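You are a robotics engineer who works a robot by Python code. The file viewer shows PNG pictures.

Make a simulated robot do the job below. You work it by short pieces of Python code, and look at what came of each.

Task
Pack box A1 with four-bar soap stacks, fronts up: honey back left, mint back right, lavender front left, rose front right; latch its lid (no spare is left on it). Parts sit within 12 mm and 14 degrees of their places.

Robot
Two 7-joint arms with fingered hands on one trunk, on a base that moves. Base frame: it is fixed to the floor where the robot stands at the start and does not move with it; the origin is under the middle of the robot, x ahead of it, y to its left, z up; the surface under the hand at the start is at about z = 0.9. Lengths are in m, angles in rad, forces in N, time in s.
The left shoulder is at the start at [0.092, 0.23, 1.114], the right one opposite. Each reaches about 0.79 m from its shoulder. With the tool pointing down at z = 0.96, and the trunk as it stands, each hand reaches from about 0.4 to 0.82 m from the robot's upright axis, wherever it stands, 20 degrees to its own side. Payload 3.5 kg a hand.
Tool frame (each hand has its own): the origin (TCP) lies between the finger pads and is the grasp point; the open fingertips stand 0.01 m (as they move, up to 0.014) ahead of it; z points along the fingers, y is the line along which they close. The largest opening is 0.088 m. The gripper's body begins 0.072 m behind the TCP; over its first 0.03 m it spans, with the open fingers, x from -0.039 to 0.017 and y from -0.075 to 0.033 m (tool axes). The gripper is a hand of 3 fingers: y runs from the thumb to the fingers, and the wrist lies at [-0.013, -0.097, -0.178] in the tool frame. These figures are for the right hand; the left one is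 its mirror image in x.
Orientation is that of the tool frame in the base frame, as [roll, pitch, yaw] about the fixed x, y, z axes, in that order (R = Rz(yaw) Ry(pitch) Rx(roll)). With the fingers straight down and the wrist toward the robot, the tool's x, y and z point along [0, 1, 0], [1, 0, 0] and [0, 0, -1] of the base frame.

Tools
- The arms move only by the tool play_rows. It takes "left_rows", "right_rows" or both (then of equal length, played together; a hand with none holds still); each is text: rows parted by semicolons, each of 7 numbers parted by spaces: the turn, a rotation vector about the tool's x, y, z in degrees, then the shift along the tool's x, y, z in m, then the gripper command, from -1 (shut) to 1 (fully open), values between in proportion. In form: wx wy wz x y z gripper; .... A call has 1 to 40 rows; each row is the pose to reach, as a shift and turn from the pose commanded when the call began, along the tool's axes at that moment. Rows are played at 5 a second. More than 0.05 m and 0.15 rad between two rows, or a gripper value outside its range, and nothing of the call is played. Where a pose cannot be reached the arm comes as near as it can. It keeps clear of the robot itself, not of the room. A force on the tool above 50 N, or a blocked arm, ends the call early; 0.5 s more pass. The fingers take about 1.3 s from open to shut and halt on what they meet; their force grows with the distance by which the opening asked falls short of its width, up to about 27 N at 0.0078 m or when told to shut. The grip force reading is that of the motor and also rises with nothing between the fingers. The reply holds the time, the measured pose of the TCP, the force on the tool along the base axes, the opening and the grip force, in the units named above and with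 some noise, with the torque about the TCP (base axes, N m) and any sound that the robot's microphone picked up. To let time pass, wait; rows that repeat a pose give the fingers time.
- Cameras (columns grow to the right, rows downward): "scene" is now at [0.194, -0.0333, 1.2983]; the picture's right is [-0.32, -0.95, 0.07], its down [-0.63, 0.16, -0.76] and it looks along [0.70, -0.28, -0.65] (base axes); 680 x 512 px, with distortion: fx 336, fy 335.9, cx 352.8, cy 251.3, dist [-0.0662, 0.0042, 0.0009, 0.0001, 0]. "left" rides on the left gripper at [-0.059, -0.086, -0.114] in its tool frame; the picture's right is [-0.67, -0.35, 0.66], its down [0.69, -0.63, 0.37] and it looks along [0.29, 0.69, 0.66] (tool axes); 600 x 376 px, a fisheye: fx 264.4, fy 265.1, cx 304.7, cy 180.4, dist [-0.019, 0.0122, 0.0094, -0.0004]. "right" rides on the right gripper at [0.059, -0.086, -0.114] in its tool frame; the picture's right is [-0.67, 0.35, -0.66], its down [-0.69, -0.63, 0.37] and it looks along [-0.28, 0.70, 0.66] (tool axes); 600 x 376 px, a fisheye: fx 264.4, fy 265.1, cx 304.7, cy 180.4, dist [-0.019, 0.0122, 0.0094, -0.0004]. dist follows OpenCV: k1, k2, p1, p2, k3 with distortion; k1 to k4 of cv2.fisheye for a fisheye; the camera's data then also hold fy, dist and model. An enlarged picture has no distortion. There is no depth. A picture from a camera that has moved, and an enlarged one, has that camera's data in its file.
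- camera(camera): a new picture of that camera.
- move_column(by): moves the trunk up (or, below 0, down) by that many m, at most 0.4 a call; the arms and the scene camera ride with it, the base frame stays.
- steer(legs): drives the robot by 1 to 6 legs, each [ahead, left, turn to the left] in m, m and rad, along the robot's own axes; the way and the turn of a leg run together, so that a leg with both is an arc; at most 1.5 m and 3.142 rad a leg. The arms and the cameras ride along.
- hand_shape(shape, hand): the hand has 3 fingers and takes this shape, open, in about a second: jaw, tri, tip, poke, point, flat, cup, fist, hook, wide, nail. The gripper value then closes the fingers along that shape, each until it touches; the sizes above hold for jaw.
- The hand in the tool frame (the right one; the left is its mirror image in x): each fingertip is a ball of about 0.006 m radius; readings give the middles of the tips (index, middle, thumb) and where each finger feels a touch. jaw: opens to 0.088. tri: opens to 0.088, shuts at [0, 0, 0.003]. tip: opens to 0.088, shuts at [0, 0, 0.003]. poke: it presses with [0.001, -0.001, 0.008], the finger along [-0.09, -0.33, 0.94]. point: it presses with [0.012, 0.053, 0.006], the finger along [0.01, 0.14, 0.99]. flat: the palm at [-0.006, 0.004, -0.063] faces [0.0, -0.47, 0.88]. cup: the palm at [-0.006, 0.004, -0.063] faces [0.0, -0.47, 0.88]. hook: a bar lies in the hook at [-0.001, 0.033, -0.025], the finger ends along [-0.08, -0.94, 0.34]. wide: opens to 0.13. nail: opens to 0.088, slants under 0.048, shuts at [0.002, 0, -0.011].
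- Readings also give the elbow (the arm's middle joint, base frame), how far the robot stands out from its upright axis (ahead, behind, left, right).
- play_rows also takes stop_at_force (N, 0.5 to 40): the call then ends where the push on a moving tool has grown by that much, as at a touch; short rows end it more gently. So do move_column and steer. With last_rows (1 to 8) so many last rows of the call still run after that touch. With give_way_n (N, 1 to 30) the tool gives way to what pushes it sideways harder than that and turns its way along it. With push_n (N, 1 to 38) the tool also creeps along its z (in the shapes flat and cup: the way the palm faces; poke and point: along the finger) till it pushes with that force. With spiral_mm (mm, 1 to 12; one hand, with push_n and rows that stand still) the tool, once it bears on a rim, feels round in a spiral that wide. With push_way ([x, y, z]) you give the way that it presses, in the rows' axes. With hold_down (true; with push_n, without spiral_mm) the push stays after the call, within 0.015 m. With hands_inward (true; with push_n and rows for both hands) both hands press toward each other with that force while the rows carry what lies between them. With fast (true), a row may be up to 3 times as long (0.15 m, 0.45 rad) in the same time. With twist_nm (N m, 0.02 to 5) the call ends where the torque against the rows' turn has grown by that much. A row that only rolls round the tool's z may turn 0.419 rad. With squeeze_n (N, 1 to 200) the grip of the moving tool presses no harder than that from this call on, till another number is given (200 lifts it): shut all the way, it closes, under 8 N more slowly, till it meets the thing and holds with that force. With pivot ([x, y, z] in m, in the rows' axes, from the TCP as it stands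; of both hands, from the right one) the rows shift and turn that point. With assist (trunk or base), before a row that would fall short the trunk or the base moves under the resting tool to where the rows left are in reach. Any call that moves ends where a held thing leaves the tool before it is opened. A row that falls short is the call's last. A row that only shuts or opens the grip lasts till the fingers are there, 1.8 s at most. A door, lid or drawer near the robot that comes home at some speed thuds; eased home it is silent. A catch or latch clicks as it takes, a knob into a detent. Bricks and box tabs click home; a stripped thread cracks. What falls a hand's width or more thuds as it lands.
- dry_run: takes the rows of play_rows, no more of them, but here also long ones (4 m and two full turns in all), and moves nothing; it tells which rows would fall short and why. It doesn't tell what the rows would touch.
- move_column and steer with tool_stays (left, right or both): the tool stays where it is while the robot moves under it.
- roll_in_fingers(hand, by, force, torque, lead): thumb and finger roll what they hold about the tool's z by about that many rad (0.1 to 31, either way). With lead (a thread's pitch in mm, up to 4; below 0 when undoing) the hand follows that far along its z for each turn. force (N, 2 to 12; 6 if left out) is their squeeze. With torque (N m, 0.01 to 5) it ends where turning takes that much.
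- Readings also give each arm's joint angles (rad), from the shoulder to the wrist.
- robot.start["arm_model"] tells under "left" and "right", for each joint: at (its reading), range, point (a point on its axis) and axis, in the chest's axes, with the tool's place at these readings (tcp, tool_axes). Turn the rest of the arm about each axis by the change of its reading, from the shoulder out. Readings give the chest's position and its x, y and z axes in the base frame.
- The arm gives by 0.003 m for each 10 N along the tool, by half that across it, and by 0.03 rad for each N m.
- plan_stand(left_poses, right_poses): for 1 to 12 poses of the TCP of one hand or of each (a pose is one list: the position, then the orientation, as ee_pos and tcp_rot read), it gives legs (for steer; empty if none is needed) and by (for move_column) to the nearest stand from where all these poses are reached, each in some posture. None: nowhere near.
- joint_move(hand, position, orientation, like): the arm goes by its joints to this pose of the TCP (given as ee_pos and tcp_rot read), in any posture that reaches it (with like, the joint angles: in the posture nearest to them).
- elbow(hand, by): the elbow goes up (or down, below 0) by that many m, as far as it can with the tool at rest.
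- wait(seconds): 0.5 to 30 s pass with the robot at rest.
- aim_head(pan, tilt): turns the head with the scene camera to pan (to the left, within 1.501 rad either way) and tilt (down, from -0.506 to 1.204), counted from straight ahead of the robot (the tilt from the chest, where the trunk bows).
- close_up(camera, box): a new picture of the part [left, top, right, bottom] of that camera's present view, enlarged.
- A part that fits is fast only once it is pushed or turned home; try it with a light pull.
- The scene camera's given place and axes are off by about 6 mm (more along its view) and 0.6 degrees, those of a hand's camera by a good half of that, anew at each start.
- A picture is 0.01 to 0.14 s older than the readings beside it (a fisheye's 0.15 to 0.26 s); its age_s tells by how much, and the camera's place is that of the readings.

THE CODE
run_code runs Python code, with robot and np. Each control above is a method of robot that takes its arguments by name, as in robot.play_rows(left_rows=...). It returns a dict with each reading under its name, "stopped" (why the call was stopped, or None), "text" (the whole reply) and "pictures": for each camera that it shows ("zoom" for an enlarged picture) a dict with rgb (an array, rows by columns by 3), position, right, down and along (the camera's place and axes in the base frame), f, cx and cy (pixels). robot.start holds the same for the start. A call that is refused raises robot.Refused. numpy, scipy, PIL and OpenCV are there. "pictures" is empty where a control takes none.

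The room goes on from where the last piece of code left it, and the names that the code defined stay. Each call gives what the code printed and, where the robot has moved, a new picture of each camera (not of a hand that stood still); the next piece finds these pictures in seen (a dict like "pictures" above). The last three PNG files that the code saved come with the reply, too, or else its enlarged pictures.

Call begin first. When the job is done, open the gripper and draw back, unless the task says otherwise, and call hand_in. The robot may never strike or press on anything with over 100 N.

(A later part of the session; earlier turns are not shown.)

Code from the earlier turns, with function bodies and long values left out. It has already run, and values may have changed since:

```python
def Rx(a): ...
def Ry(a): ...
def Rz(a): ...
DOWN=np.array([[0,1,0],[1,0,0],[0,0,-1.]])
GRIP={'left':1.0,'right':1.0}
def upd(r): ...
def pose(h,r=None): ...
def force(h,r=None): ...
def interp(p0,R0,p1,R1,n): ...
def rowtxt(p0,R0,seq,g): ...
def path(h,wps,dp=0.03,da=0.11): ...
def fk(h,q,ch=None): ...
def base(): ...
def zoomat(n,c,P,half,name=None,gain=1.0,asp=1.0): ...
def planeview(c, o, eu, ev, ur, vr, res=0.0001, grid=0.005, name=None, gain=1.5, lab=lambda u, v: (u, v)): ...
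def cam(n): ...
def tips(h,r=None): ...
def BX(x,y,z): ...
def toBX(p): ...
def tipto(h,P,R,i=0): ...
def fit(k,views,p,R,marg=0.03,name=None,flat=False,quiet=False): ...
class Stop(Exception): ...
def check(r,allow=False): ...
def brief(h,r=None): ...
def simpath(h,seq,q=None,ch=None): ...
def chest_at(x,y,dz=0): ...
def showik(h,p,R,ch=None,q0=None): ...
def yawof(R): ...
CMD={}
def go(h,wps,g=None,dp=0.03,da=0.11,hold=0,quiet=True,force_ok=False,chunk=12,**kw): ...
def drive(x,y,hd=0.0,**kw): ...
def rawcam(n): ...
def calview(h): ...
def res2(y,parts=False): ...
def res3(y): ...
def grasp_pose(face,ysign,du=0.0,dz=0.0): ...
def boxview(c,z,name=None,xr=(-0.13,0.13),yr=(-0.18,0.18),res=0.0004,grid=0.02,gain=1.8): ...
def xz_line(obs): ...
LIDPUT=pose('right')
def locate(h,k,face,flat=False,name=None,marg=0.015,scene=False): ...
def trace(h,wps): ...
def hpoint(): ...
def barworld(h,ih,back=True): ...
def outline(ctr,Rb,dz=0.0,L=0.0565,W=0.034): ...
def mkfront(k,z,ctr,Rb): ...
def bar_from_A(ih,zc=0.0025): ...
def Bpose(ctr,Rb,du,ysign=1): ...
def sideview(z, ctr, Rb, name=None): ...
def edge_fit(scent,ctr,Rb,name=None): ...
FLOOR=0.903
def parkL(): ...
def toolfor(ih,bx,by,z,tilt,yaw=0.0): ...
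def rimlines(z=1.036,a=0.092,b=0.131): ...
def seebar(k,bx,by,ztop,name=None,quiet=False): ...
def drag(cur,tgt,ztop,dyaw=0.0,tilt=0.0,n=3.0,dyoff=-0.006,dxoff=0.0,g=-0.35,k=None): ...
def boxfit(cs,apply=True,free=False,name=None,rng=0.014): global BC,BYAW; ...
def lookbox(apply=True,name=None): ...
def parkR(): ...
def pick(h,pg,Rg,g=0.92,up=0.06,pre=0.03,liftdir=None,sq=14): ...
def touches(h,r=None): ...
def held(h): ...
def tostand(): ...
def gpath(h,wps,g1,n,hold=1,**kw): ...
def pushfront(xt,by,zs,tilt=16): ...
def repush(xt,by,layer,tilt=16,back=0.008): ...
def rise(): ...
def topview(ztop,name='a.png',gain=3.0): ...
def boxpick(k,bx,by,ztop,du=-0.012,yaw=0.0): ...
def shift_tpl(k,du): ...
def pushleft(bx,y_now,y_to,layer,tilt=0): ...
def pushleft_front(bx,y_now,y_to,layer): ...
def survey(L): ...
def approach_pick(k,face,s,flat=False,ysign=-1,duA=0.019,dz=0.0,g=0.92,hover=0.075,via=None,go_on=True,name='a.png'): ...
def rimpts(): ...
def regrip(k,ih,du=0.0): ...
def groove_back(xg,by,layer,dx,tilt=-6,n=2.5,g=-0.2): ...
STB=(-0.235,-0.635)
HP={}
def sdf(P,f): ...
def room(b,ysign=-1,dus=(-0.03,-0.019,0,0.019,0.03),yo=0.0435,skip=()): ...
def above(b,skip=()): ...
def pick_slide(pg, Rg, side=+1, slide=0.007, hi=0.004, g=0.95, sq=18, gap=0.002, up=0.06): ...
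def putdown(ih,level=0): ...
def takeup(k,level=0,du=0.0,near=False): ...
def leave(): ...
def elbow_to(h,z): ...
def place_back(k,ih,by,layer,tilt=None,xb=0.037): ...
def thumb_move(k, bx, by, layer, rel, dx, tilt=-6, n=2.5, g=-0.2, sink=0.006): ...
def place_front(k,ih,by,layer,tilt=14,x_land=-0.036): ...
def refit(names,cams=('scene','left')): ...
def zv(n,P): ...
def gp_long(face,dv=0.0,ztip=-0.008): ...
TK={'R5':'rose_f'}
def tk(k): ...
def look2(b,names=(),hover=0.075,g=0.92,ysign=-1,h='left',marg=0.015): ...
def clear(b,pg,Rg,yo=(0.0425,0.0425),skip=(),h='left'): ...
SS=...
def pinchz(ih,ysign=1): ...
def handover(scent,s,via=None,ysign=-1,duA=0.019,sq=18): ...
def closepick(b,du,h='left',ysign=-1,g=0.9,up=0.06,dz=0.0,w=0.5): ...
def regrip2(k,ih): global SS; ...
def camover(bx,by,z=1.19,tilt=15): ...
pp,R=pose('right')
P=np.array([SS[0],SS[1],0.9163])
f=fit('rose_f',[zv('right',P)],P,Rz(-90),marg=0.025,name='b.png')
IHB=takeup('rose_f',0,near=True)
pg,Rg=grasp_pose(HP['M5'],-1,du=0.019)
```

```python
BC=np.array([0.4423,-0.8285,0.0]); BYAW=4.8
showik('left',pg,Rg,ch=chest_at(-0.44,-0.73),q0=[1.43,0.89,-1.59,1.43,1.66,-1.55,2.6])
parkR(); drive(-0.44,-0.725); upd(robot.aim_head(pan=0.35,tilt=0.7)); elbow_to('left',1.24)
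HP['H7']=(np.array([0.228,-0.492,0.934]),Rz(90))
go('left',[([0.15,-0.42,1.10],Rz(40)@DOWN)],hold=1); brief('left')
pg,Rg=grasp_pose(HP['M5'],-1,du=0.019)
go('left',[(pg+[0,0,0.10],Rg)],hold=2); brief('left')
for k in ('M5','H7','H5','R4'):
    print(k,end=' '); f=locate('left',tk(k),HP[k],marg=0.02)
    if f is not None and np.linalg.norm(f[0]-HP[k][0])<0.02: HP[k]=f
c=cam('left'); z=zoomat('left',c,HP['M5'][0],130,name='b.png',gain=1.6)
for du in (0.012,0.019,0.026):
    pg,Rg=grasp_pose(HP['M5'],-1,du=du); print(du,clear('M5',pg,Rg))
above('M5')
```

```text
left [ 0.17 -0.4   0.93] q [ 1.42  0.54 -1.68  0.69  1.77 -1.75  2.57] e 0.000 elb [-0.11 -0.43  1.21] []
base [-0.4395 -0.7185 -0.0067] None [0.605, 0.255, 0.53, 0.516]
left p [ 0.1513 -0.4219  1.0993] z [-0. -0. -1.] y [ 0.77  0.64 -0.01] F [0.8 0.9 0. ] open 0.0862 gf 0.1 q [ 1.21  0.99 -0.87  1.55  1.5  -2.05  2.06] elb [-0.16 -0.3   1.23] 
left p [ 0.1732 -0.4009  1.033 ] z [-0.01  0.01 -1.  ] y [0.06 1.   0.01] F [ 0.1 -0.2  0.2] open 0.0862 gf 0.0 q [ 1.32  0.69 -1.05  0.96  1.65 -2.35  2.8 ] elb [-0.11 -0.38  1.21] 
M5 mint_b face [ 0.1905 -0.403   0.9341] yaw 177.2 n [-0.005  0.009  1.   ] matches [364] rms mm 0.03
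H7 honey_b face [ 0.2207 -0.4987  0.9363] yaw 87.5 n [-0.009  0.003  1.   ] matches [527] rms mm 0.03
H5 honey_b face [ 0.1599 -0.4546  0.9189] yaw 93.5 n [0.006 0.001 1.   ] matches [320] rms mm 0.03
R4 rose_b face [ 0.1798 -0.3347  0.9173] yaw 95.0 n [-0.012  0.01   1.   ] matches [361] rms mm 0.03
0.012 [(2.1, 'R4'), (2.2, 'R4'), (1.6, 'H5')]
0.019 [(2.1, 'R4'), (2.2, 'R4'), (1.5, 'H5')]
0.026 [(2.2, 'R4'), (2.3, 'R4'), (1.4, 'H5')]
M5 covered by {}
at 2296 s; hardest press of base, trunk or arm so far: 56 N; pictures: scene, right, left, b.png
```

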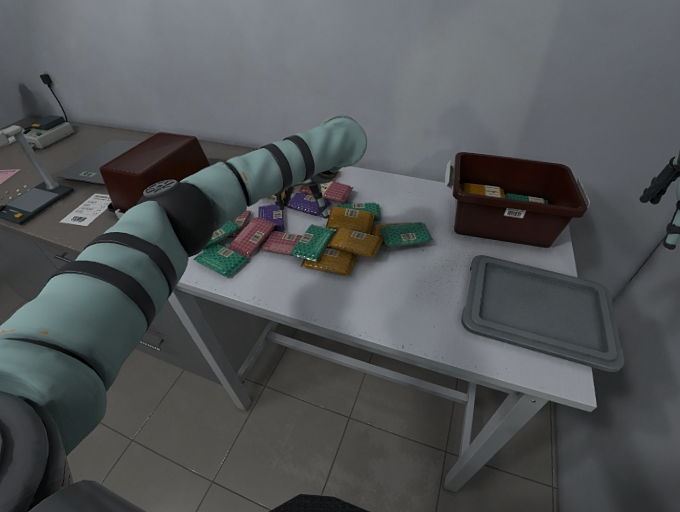

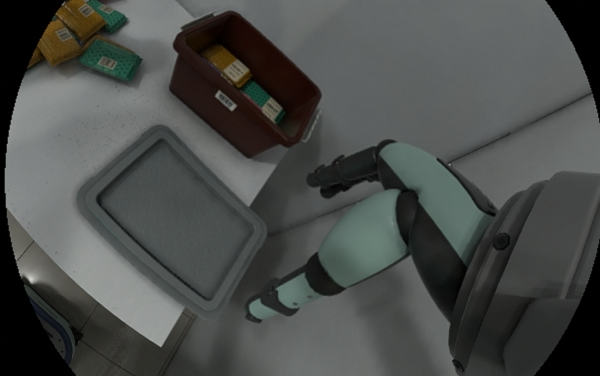

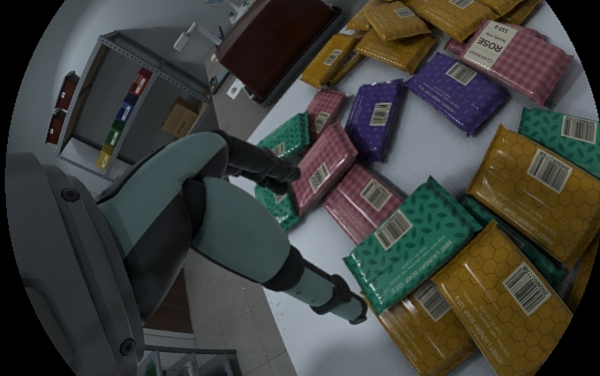

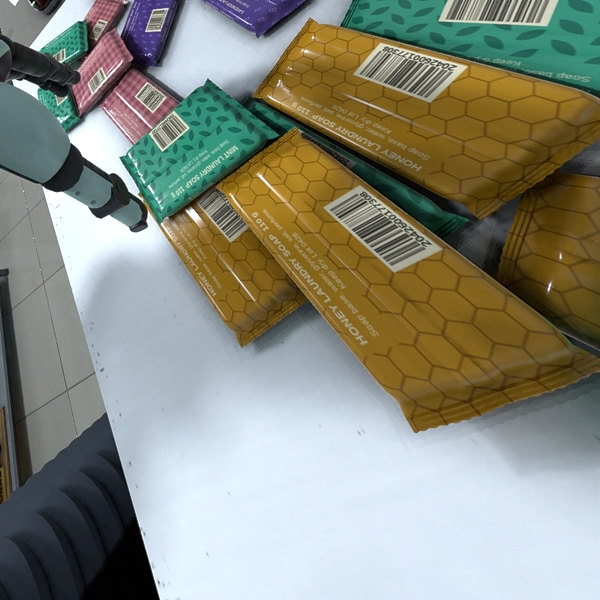

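```python
HP['M5']=(np.r_[HP['M5'][0][:2],0.9337],Rz(yawof(HP['M5'][1])))
closepick('M5',0.021,g=0.88,w=0.3)
p,R=pose('left'); go('left',[([0.13,-0.45,1.10],Rz(30)@DOWN)],dp=0.02,da=0.08); brief('left')
drive(-0.33,-0.62)
IHB=handover('mint',+1,duA=0.021); HP.pop('M5')
```

```text
mint_b face [ 0.1902 -0.4022  0.9348] yaw 177.4 n [-0.003  0.009  1.   ] matches [281] rms mm 0.03
left p [ 0.1693 -0.4026  0.9289] z [ 0.   -0.01 -1.  ] y [ 0.05  1.   -0.01] F [-0.3  0.5  0.3] open 0.0641 gf 18.0 q [ 1.2   0.58 -1.09  0.82  1.41 -2.04  2.68] elb [-0.12 -0.4   1.16] 
  > left_touch: [[-0.0051, 0.0322, 0.0034], [0.0102, 0.0323, 0.0031], [-0.0005, -0.0375, 0.0032]]
lifted: opening 0.0639 [-0.5  0.7 -1.7]
left p [ 0.1304 -0.4504  1.1013] z [ 0.  0. -1.] y [0.87 0.5  0.  ] F [-0.3 -0.5 -0.4] open 0.0633 gf 17.8 q [ 1.17  1.01 -0.84  1.7   1.5  -2.02  1.98] elb [-0.17 -0.29  1.23] 
base [-0.3359 -0.6231 -0.0047] None [0.62, 0.24, 0.507, 0.514]
  > left_touch: [[-0.004, 0.0307, 0.0039], [0.0088, 0.0323, 0.0029], [-0.0001, -0.0387, 0.0022]]
in hand: centre [-0.0223 -0.0027  0.0051] rot err deg [0.2 4.9 0.3]
edge fit [ 0.0041 -0.0114] 81
B open: pinch z cam 0.0042 model 0.0028 tilt 0.8 y -0.0045
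both hold: z 0.0033 tilt 0.5 [[0.0053, 0.0341, 0.0025], [-0.0091, 0.0327, 0.0025], [0.0004, -0.0361, 0.0034]]
in hand: centre [-0.0132 -0.0033  0.0032] rot err deg [0.5 0.  0.9]
pinch z 0.0032 tilt 0.0 [[0.005, 0.0346, 0.0024], [-0.0085, 0.0339, 0.0034], [-0.0016, -0.0339, 0.003]]
at 2337 s; hardest press of base, trunk or arm so far: 56 N; pictures: scene, right, left, e.png
```

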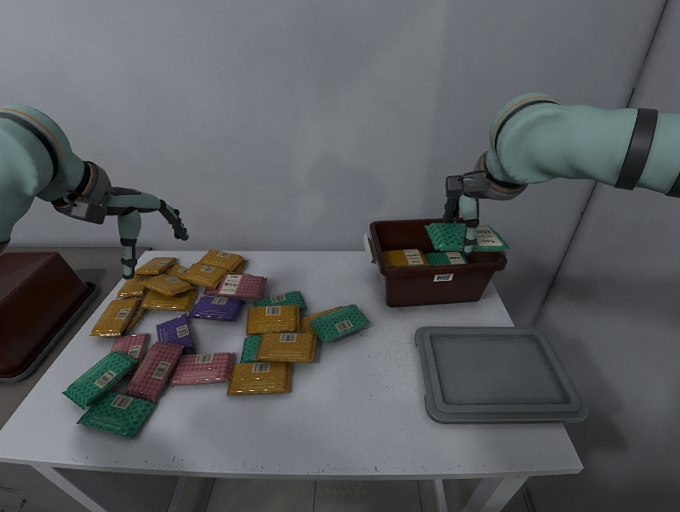

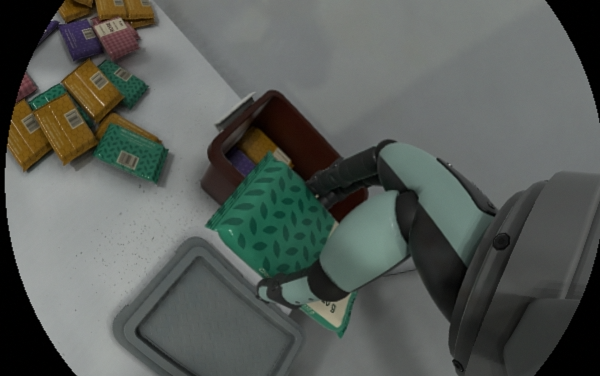

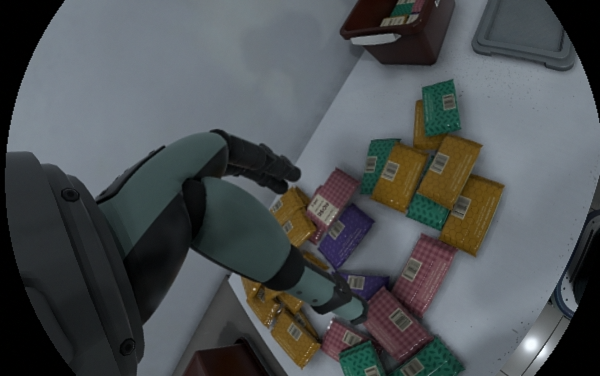

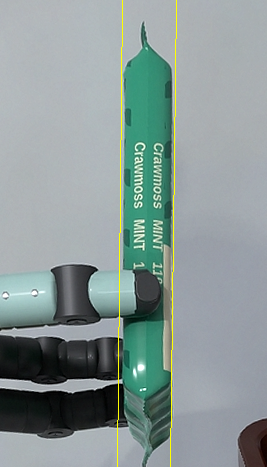

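```python
tostand(); putdown(IHB,0); IHB=takeup('mint_f',0,near=True)
place_back('mint_f',IHB,-0.059,4,xb=0.038); rise(); lookbox()
survey([('lavender',-0.038,0.057,4),('honey',0.036,0.058,4),('rose',-0.038,-0.06,4),('mint',0.036,-0.058,4)]); topview(FLOOR+0.064)
```

```text
base [-0.2344 -0.6339 -0.0097] None [0.613, 0.254, 0.541, 0.478]
  > right_touch: [[0.0044, 0.0346, 0.002], [-0.0093, 0.0351, 0.0042], [-0.0008, -0.0338, 0.0032]]
in hand: centre [ 0.0007 -0.0017  0.0008] rot err deg [-0.2  0.2  0.2]
x0 0.0368 dz -0.0011 False err [ 0.0007  0.0006 -0.0011]
open [[0.0751, -0.0535, 0.9862], [0.0759, -0.0671, 0.9869], [-0.0087, -0.0592, 0.9721]] [None, None, [0.0033, -0.0484, 0.0095]]
mint_f box xy [ 0.0346 -0.0599  0.9692] at nominal z [ 0.0363 -0.0608] yaw 0.6 tilt [-0.3 -0. ]
box shift [ 0.0005 -0.0012] yaw 0.10  n 109 nx+- 49 47 ny+- 13 0 med 0.23 mm
BC [ 0.4429 -0.8297  0.    ] BYAW 4.90
lavender_f box xy [-0.039   0.057   0.9673] at nominal z [-0.039   0.0571] yaw -1.2 tilt [0.5 0.4]
honey_f box xy [0.0353 0.058  0.9699] at nominal z [0.0363 0.0588] yaw 0.2 tilt [0.2 0.5]
rose_f box xy [-0.0454 -0.0597  0.9682] at nominal z [-0.0453 -0.0598] yaw 1.2 tilt [ 0.5 -1.5]
mint_f box xy [ 0.0354 -0.0587  0.9675] at nominal z [ 0.0355 -0.0587] yaw 0.3 tilt [-0.5  0.5]
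at 2366 s; hardest press of base, trunk or arm so far: 56 N; pictures: scene, right, left, a.png
```

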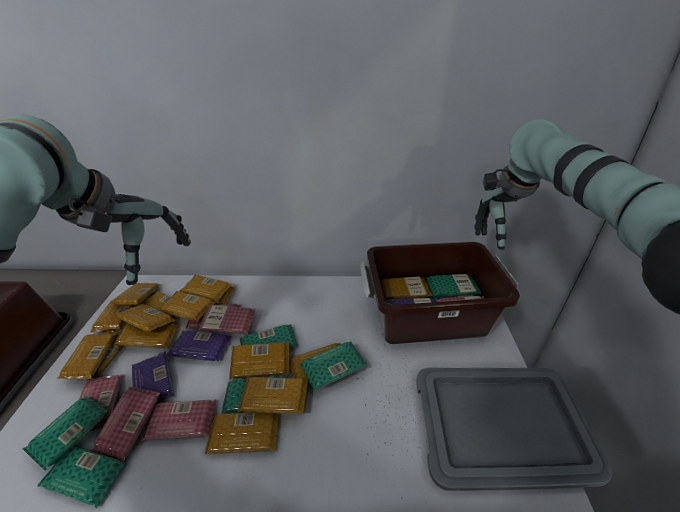

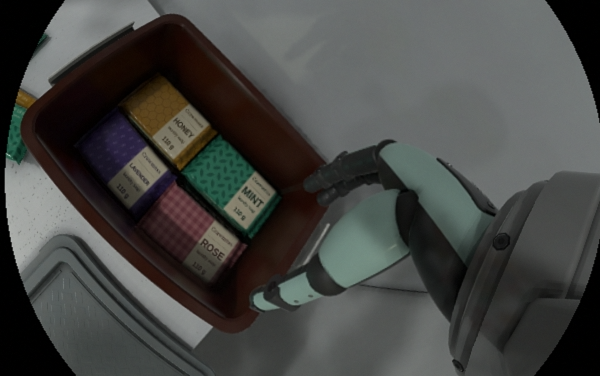

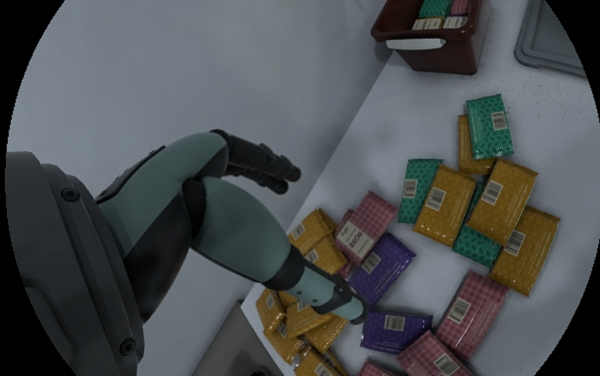

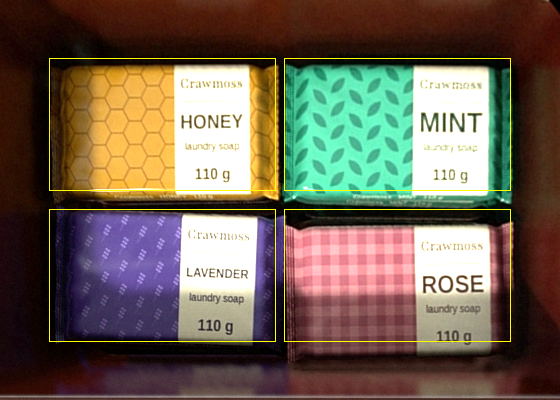

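```python
R=Rz(BYAW)@Ry(3)@DOWN; zt=FLOOR+0.064; p=BX(-0.040,-0.0595,zt+0.0095)
go('right',[(BX(-0.02,-0.06,1.075),R)],g=-0.85); go('right',[(p+[0,0,0.012],R)],dp=0.02,hold=3)
s=seebar('rose_f',-0.045,-0.06,zt)
r=go('right',[(p-[0,0,0.005],R)],dp=0.002,stop_at_force=2); print(toBX(tips('right')).round(4).tolist(),touches('right'))
p0,R0=pose('right'); p1=p0+Rz(BYAW)@np.array([0.009,0,0])
seq=[(p0,R0)]*5+interp(p0,R0,p1,R0,9)+[(p1,R0)]*2
r=upd(robot.play_rows(right_rows=rowtxt(p0,R0,seq,GRIP['right']),push_n=4)); CMD.clear(); check(r); print(toBX(tips('right')).round(4).tolist(),touches('right'),force('right').round(1))
pp,RR=pose('right'); go('right',[(pp+[0,0,0.015],RR)],dp=0.008,hold=1)
s=seebar('rose_f',-0.042,-0.06,zt); rise(); lookbox()
survey([('lavender',-0.038,0.057,4),('honey',0.036,0.058,4),('rose',-0.04,-0.06,4),('mint',0.036,-0.058,4)]); topview(FLOOR+0.064)
```

```text
rose_f box xy [-0.0453 -0.0593  0.9703] at nominal z [-0.0436 -0.0607] yaw 1.3 tilt [ 0.7 -2. ]
[[-0.0323, -0.0545, 0.9757], [-0.0317, -0.0681, 0.9757], [-0.0512, -0.0586, 0.9771]] [[0.0082, 0.0104, 0.0102], None, None]
[[-0.0218, -0.0547, 0.9742], [-0.0218, -0.0685, 0.9742], [-0.0413, -0.0589, 0.9756]] [[0.0093, 0.01, 0.0097], None, None] [-0.8 -0.4  3.8]
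rose_f box xy [-0.0454 -0.0589  0.9687] at nominal z [-0.0446 -0.0597] yaw 1.4 tilt [ 0.5 -1.7]
box shift [-0.0013 -0.0005] yaw 0.39  n 107 nx+- 46 48 ny+- 13 0 med 0.58 mm
BC [ 0.4417 -0.8302  0.    ] BYAW 5.28
lavender_f box xy [-0.0376  0.0589  0.966 ] at nominal z [-0.0377  0.0586] yaw -1.5 tilt [0.5 0.4]
honey_f box xy [0.036  0.0593 0.9687] at nominal z [0.0366 0.0597] yaw -0.3 tilt [0.  0.7]
rose_f box xy [-0.0449 -0.0578  0.9669] at nominal z [-0.0449 -0.0578] yaw 0.8 tilt [ 0.7 -0.9]
mint_f box xy [ 0.036  -0.0575  0.9656] at nominal z [ 0.0355 -0.0573] yaw -0.1 tilt [-0.7  0.7]
at 2380 s; hardest press of base, trunk or arm so far: 56 N; pictures: scene, right, a.png
```

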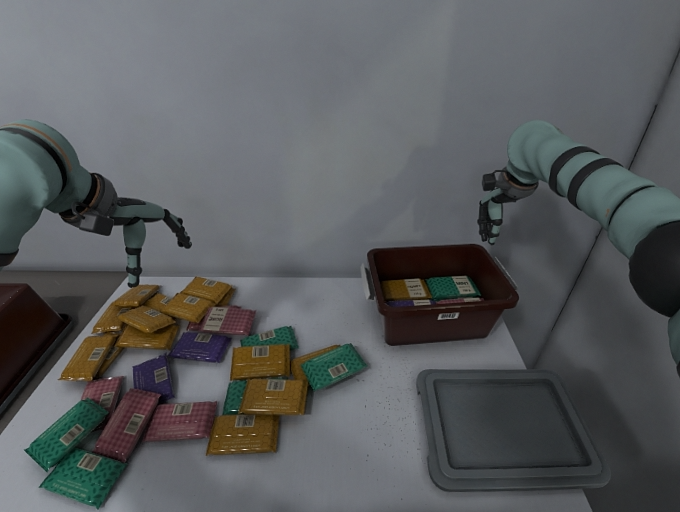

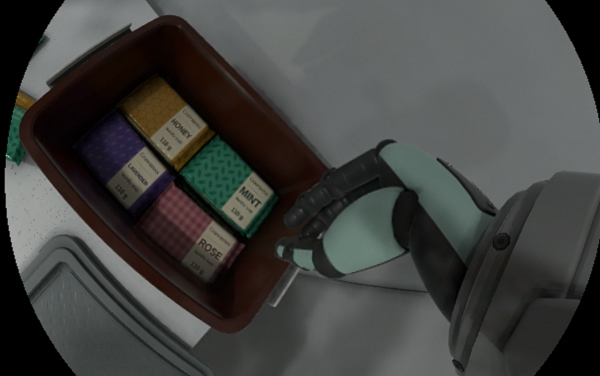

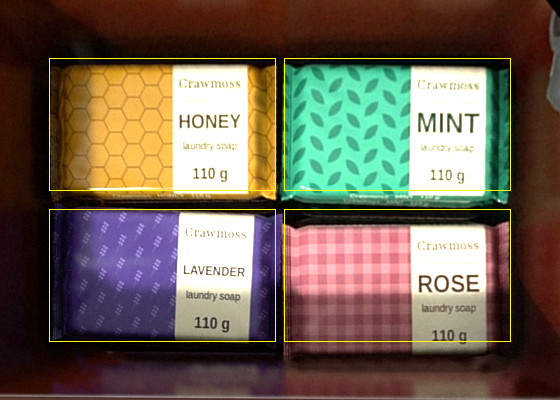

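```python
BC=np.array([0.4423,-0.8292,0.0]); BYAW=4.92
parkR(); drive(-0.24,-0.70); b=base(); go('right',[([b[0]+0.45,b[1]-0.30,1.25],DOWN)])
r=upd(robot.hand_shape(shape='point',hand='left')); CMD.pop('left',None); print(np.round(r['left_fingertips'],4).tolist(),r['left_opening']); upd(robot.aim_head(pan=-0.2,tilt=0.6))
RP=Rz(BYAW)@Ry(15)@Rz(-90)@DOWN; zt=FLOOR+0.064
pt=tipto('left',BX(-0.075,-0.06,zt+0.010),RP); showik('left',pt,RP,q0=[1.2,0.6,-0.8,1.4,1.4,-1.4,0.5]); showik('left',pt+[0.02,0,0.11],RP,q0=[1.2,0.6,-0.8,1.4,1.4,-1.4,0.5])
elbow_to('left',1.25)
go('left',[([0.28,-0.62,1.16],Rz(-60)@DOWN),(pt+[0.025,0,0.11],RP)],hold=2); brief('left'); print(toBX(tips('left')).round(4))
```

```text
base [-0.2385 -0.6995 -0.0087] None [0.616, 0.257, 0.534, 0.508]
[[-0.0129, 0.0542, -0.0003], [0.0079, -0.007, -0.0426], [-0.016, 0.0289, -0.0227]] 0.0
left [ 0.38 -0.84  0.98] q [ 1.47 -0.13 -0.59  0.09  1.88 -1.39 -0.7 ] e 0.098 elb [ 0.07 -0.6   1.22] []
left [ 0.4  -0.84  1.09] q [ 1.64 -0.08 -0.47  0.09  1.87 -1.55 -0.55] e 0.101 elb [ 0.08 -0.6   1.27] []
PLAN WARN left [(9, ['ik 0.032']), (10, ['ik 0.066'])] [(11, ['ik 0.099'])] [ 1.47 -0.09  0.    0.45  1.36 -1.7  -0.34]
Traceback (most recent call last):
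  File "code167", line 7, in <module>
    go('left',[([0.28,-0.62,1.16],Rz(-60)@DOWN),(pt+[0.025,0,0.11],RP)],hold=2); brief('left'); print(toBX(tips('left')).round(4))
    ~~^^^^^^^^^^^^^^^^^^^^^^^^^^^^^^^^^^^^^^^^^^^^^^^^^^^^^^^^^^^^^^^^^^^^^^^^^
  File "code45", line 14, in go
    if W: print('PLAN WARN',h,W[:2],W[-1:],q.round(2)); raise Stop()
                                                        ^^^^^^^^^^^^
Stop
at 2391 s; hardest press of base, trunk or arm so far: 56 N; pictures: scene, right, left
```

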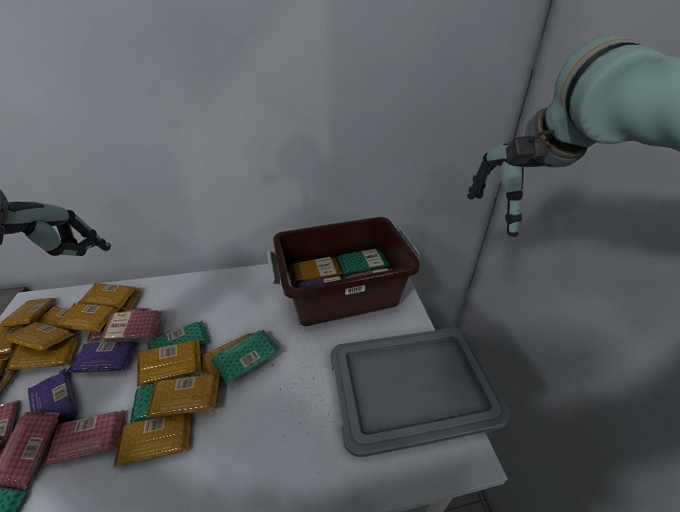

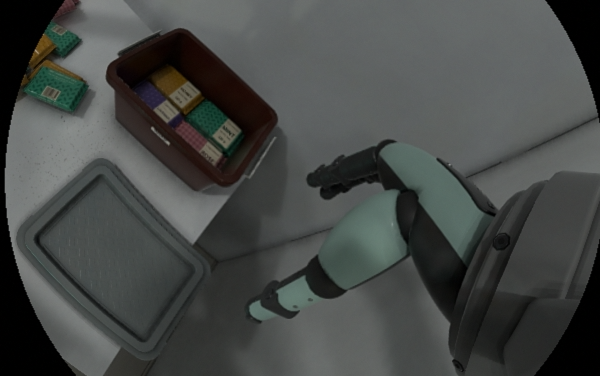

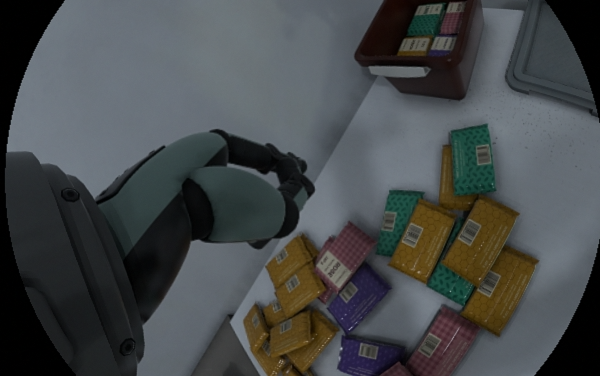

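```python
r=upd(robot.hand_shape(shape='jaw',hand='left')); CMD.pop('left',None); GRIP['left']=1.0
drive(-0.22,-0.62); parkR()
r=upd(robot.hand_shape(shape='point',hand='right')); CMD.pop('right',None); GRIP['right']=1.0; print(np.round(r['right_fingertips'],4).tolist())
for yaw,al,le in ((90,25,15),(90,15,15),(80,20,15),(70,15,20)):
    RP=Rz(BYAW)@Ry(le)@Rx(-al)@Rz(yaw)@DOWN; pt=tipto('right',BX(-0.075,-0.057,zt+0.010),RP)
    q,W=simpath('right',path('right',[(pt+[0.03,0,0.11],RP),(pt,RP)],0.04,0.15)); print(yaw,al,le,q.round(2),W[:1],W[-1:],fk('right',q)[2][3].round(2))
```

```text
base [-0.2168 -0.6166 -0.0047] None [0.563, 0.247, 0.564, 0.563]
[[0.0111, 0.0508, 0.0021], [-0.0082, -0.0056, -0.0462], [0.0153, 0.0294, -0.0228]]
90 25 15 [ 1.45  0.43 -1.71  0.05  2.84 -2.04 -1.07] [(7, ['ik 0.008'])] [(14, ['ik 0.057'])] [ 0.12 -0.88  1.22]
90 15 15 [ 1.41  0.48 -1.53  0.05  2.84 -2.08 -1.08] [(7, ['ik 0.005'])] [(14, ['ik 0.064'])] [ 0.11 -0.89  1.22]
80 20 15 [ 1.43  0.43 -1.64  0.05  2.84 -1.98 -1.01] [(8, ['ik 0.022'])] [(13, ['ik 0.037'])] [ 0.12 -0.88  1.22]
70 15 20 [ 1.41  0.47 -1.59  0.05  2.84 -1.96 -0.85] [(7, ['ik 0.013'])] [(12, ['ik 0.033'])] [ 0.11 -0.89  1.22]
at 2399 s; hardest press of base, trunk or arm so far: 56 N; pictures: scene, right, left
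```

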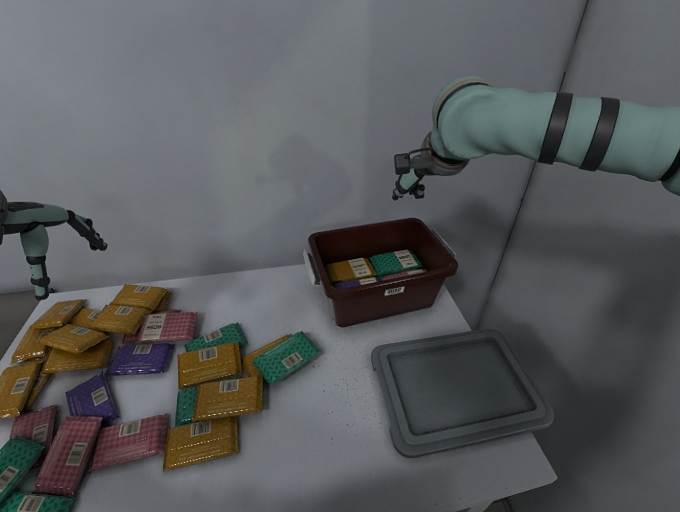

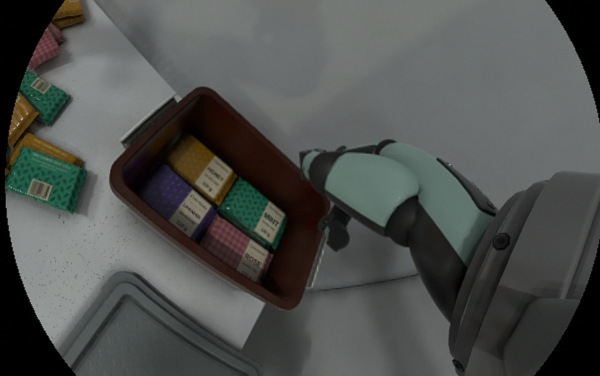

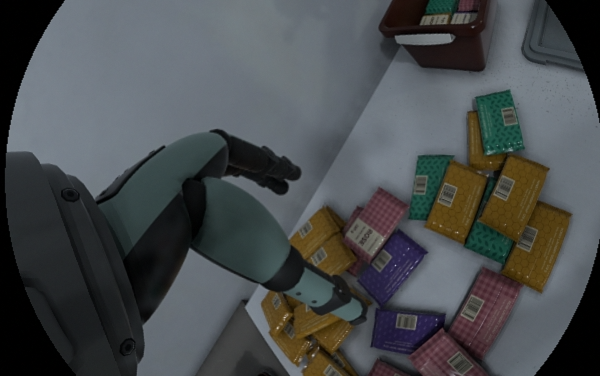

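```python
r=upd(robot.hand_shape(shape='jaw',hand='right')); CMD.pop('right',None); GRIP['right']=1.0; drive(*STB)
lookbox(); BC=(BC+np.array([0.4423,-0.8292,0.0]))/2; BYAW=(BYAW+4.92)/2
R=Rz(BYAW)@Ry(-3)@DOWN; tip=np.array([0,-0.05,0.001]); p=BX(-0.072,-0.059,0.9785)-R@tip
go('right',[(BX(-0.01,-0.059,1.08),R),(p+[0.004,0,0.03],R)],g=1.0,dp=0.02,hold=1)
r=go('right',[(p,R)],dp=0.003,stop_at_force=2); print(toBX(tips('right')).round(4).tolist(),touches('right'),r['stopped'])
r=go('right',[(p+Rz(BYAW)@np.array([-0.010,0,0]),R)],dp=0.0015,stop_at_force=1.5); print(toBX(tips('right')).round(4).tolist(),touches('right'),r['stopped'],force('right'))
```

```text
base [-0.2413 -0.6341 -0.0047] None [0.617, 0.259, 0.559, 0.506]
box shift [0.0009 0.0014] yaw -0.15  n 96 nx+- 36 47 ny+- 13 0 med 0.24 mm
BC [ 0.443  -0.8277  0.    ] BYAW 4.77
[[0.029, -0.0547, 0.9832], [0.0307, -0.0687, 0.9822], [-0.0703, -0.0582, 0.9794]] [None, None, None] None
[[0.0189, -0.0536, 0.982], [0.0207, -0.0676, 0.981], [-0.0785, -0.0591, 0.9788]] [None, None, [0.0028, -0.057, 0.0062]] stopped in row 9 (right hand): the force on the tool changed by as much as was asked; the commanded pose now lies on the row's line, as far along as the tool got [ 0.8397  0.4415 -0.4   ]
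at 2414 s; hardest press of base, trunk or arm so far: 56 N; pictures: scene, right, left
```

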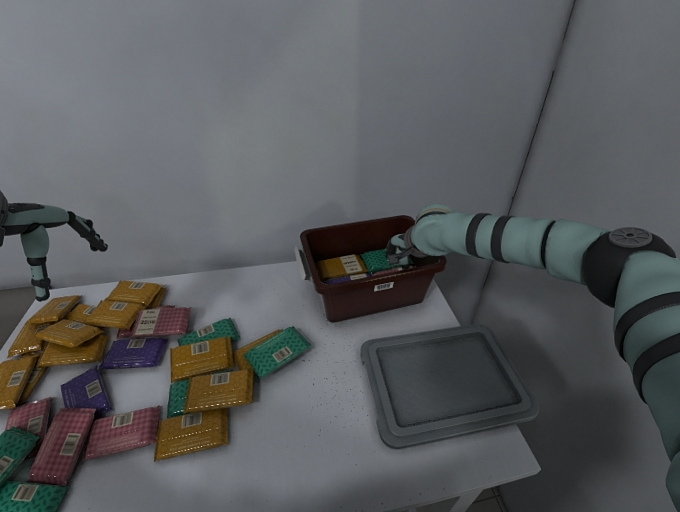

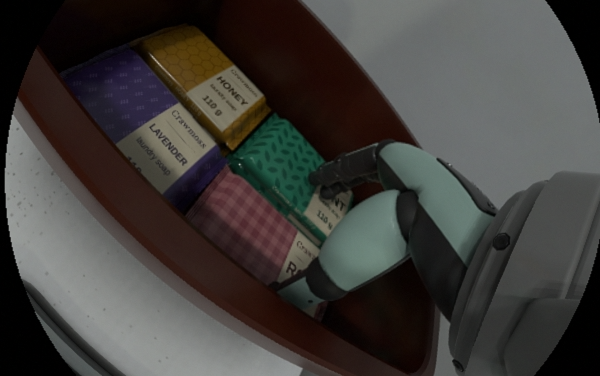

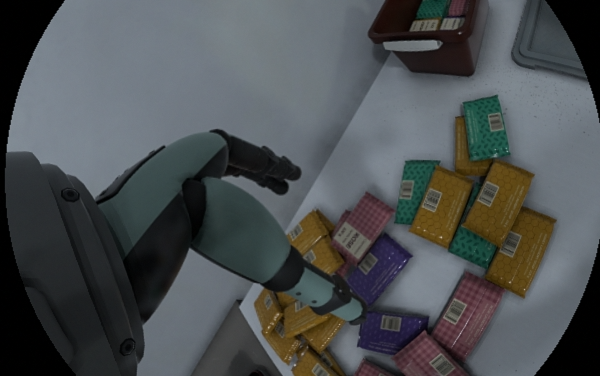

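```python
p0,R0=pose('right'); r=go('right',[(p0+Rz(BYAW)@np.array([0.001,0,-0.010]),R)],dp=0.0015,stop_at_force=2.0); print(toBX(tips('right')).round(4).tolist(),touches('right'),r['stopped'] is not None,force('right'))
p0,R0=pose('right'); p1=p0+Rz(BYAW)@np.array([0.006,0,0])
seq=[(p0,R0)]*3+interp(p0,R0,p1,R0,7)+[(p1,R0)]*2
r=upd(robot.play_rows(right_rows=rowtxt(p0,R0,seq,GRIP['right']),push_n=2)); CMD.clear(); check(r); print(toBX(tips('right')).round(4).tolist(),touches('right'),force('right').round(1))
pp,RR=pose('right'); go('right',[(pp+[0.001,0,0.015],RR),(pp+[0.01,0,0.04],RR)],dp=0.008,hold=1)
s=seebar('rose_f',-0.042,-0.06,zt); rise(); lookbox()
survey([('lavender',-0.038,0.057,4),('honey',0.036,0.058,4),('rose',-0.04,-0.06,4),('mint',0.036,-0.058,4)]); topview(FLOOR+0.064)
```

```text
[[0.0183, -0.0545, 0.9761], [0.0201, -0.0686, 0.9751], [-0.0779, -0.0586, 0.973]] [None, None, [0.0011, -0.0441, 0.0057]] True [0.1004 0.6244 0.5   ]
[[0.0258, -0.0537, 0.9751], [0.0275, -0.0677, 0.9741], [-0.0695, -0.0569, 0.9719]] [None, None, [0.0012, -0.0424, 0.0048]] [-1.4 -0.2  1. ]
rose_f box xy [-0.0353 -0.0604  0.9694] at nominal z [-0.0342 -0.0613] yaw -0.2 tilt [ 0.5 -1.6]
box shift [-0.001  -0.0015] yaw 0.06  n 98 nx+- 38 47 ny+- 13 0 med 0.19 mm
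BC [ 0.4418 -0.83    0.    ] BYAW 4.91
lavender_f box xy [-0.0385  0.057   0.9676] at nominal z [-0.0384  0.0571] yaw -1.1 tilt [0.5 0.3]
honey_f box xy [0.0348 0.0578 0.9703] at nominal z [0.036  0.0587] yaw 0.1 tilt [0.1 0.4]
rose_f box xy [-0.0355 -0.06    0.9684] at nominal z [-0.0353 -0.0601] yaw -0.2 tilt [ 0.6 -1.2]
mint_f box xy [ 0.0356 -0.0589  0.967 ] at nominal z [ 0.0356 -0.0589] yaw 0.2 tilt [-0.5  0.7]
at 2436 s; hardest press of base, trunk or arm so far: 56 N; pictures: scene, right, a.png
```

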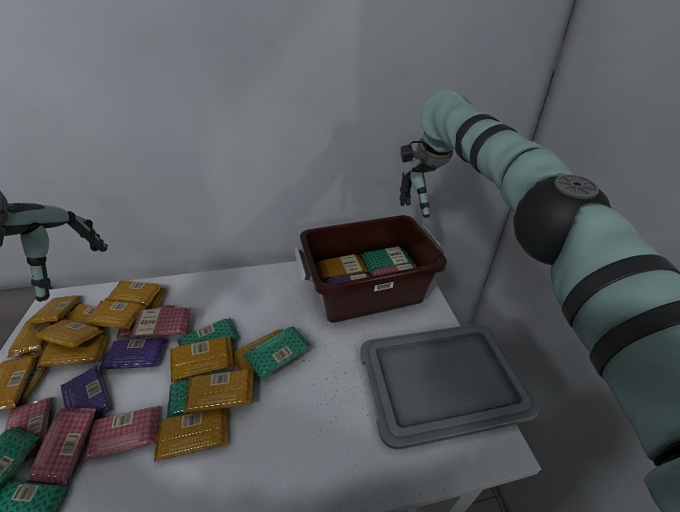

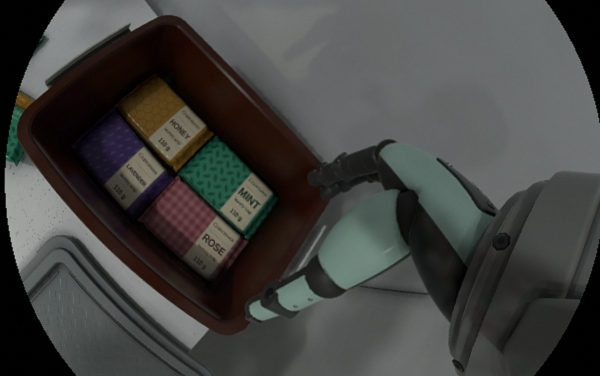

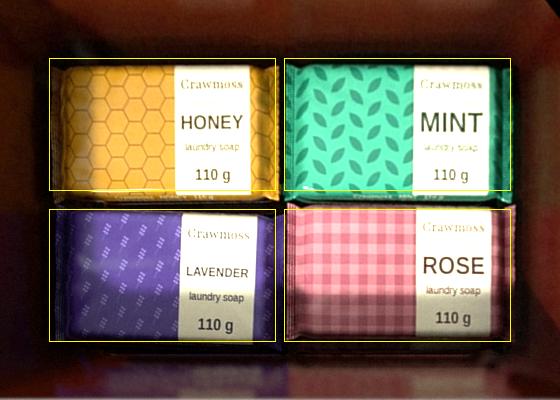

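```python
BC=np.array([0.4423,-0.8290,0.0]); BYAW=4.88
c=camover(-0.092,0.03,1.215,15); print(toBX(c['position']),toBX(pose('right')[0]))
z=zoomat('right',c,BX(-0.06,-0.02,0.935),90)
I=planeview(z,BX(0,0,FLOOR+0.044),-Rz(BYAW)[:,1],Rz(BYAW)[:,0],(-0.13,0.13),(-0.10,-0.03),res=0.00025,grid=0.01,gain=4.5); I.save('a.png')
c=camover(-0.092,-0.10,1.225,25); print(toBX(c['position']),toBX(pose('right')[0]))
z=zoomat('right',c,BX(-0.06,-0.03,0.935),90)
I=planeview(z,BX(0,0,FLOOR+0.044),-Rz(BYAW)[:,1],Rz(BYAW)[:,0],(-0.13,0.13),(-0.10,-0.03),res=0.00025,grid=0.01,gain=4.5); I.save('b.png')
```

```text
[-0.092   0.0303  1.2214] [-0.0379 -0.0293  1.0845]
PLAN WARN right [(3, ['ik 0.006'])] [(3, ['ik 0.006'])] [ 1.55  0.63 -1.42  0.2   2.26 -1.63  0.27]
Traceback (most recent call last):
  File "code171", line 5, in <module>
    c=camover(-0.092,-0.10,1.225,25); print(toBX(c['position']),toBX(pose('right')[0]))
  File "code152", line 3, in camover
    R=Rz(BYAW)@Ry(tilt)@DOWN; p=BX(bx,by,z)-R@np.array([0.059,-0.086,-0.114]); go('right',[(p,R)],hold=2); return cam('right')
                                                                               ~~^^^^^^^^^^^^^^^^^^^^^^^^
  File "code45", line 14, in go
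    if W: print('PLAN WARN',h,W[:2],W[-1:],q.round(2)); raise Stop()
                                                        ^^^^^^^^^^^^
Stop
at 2440 s; hardest press of base, trunk or arm so far: 56 N; pictures: scene, right, a.png
```

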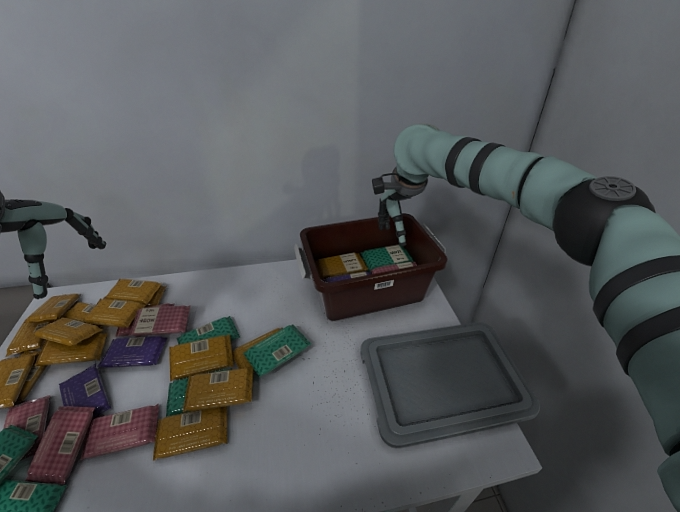

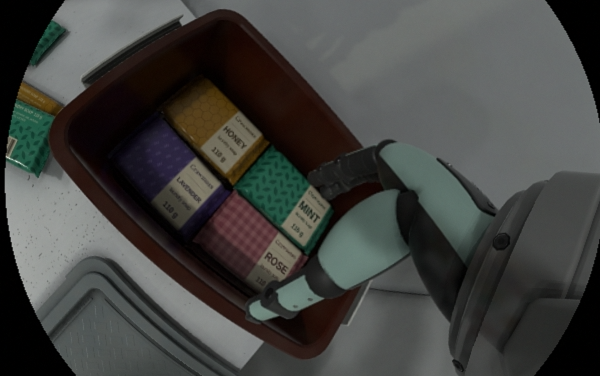

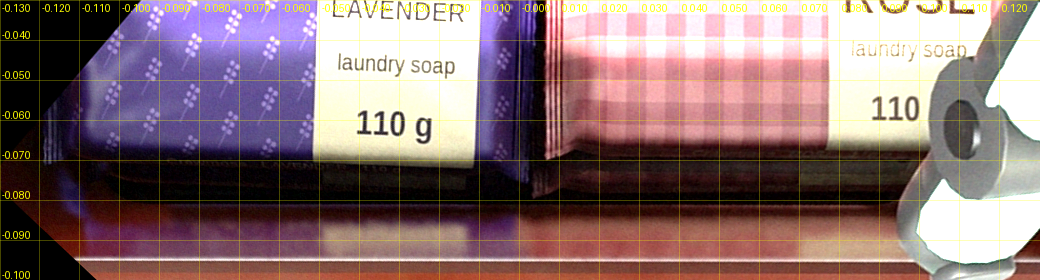

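```python
p,R=pose('right'); go('right',[(p+[0,0,0.05],R)]); parkR(); drive(-0.40,-0.665); upd(robot.aim_head(pan=-0.3,tilt=0.75))
print(LIDPUT)
go('right',[([0.16,-0.96,1.13],Ry(15)@DOWN)],g=-0.1,hold=2); c=cam('right'); print(c['position'])
I=planeview(c,np.array([0.175,-0.91,0.911]),np.array([0,-1.,0]),np.array([1.,0,0]),(-0.17,0.17),(-0.13,0.13),res=0.0004,grid=0.02,gain=1.8); I.save('a.png')
cs=cam('scene'); z=zoomat('scene',cs,np.array([0.175,-0.91,0.911]),100,asp=1.3)
I=planeview(z,np.array([0.175,-0.91,0.911]),np.array([0,-1.,0]),np.array([1.,0,0]),(-0.17,0.17),(-0.13,0.13),res=0.0004,grid=0.02,gain=1.8); I.save('b.png')
```

```text
base [-0.4009 -0.6639 -0.0057] None [0.611, 0.249, 0.56, 0.505]
(array([ 0.0819, -0.9089,  0.9153]), array([[-0.0045,  0.9813,  0.1924],
       [ 1.    ,  0.0046, -0.0001],
       [-0.001 ,  0.1924, -0.9813]]))
[ 0.1061 -0.9008  1.2677]
at 2451 s; hardest press of base, trunk or arm so far: 56 N; pictures: scene, right, left, a.png, b.png
```

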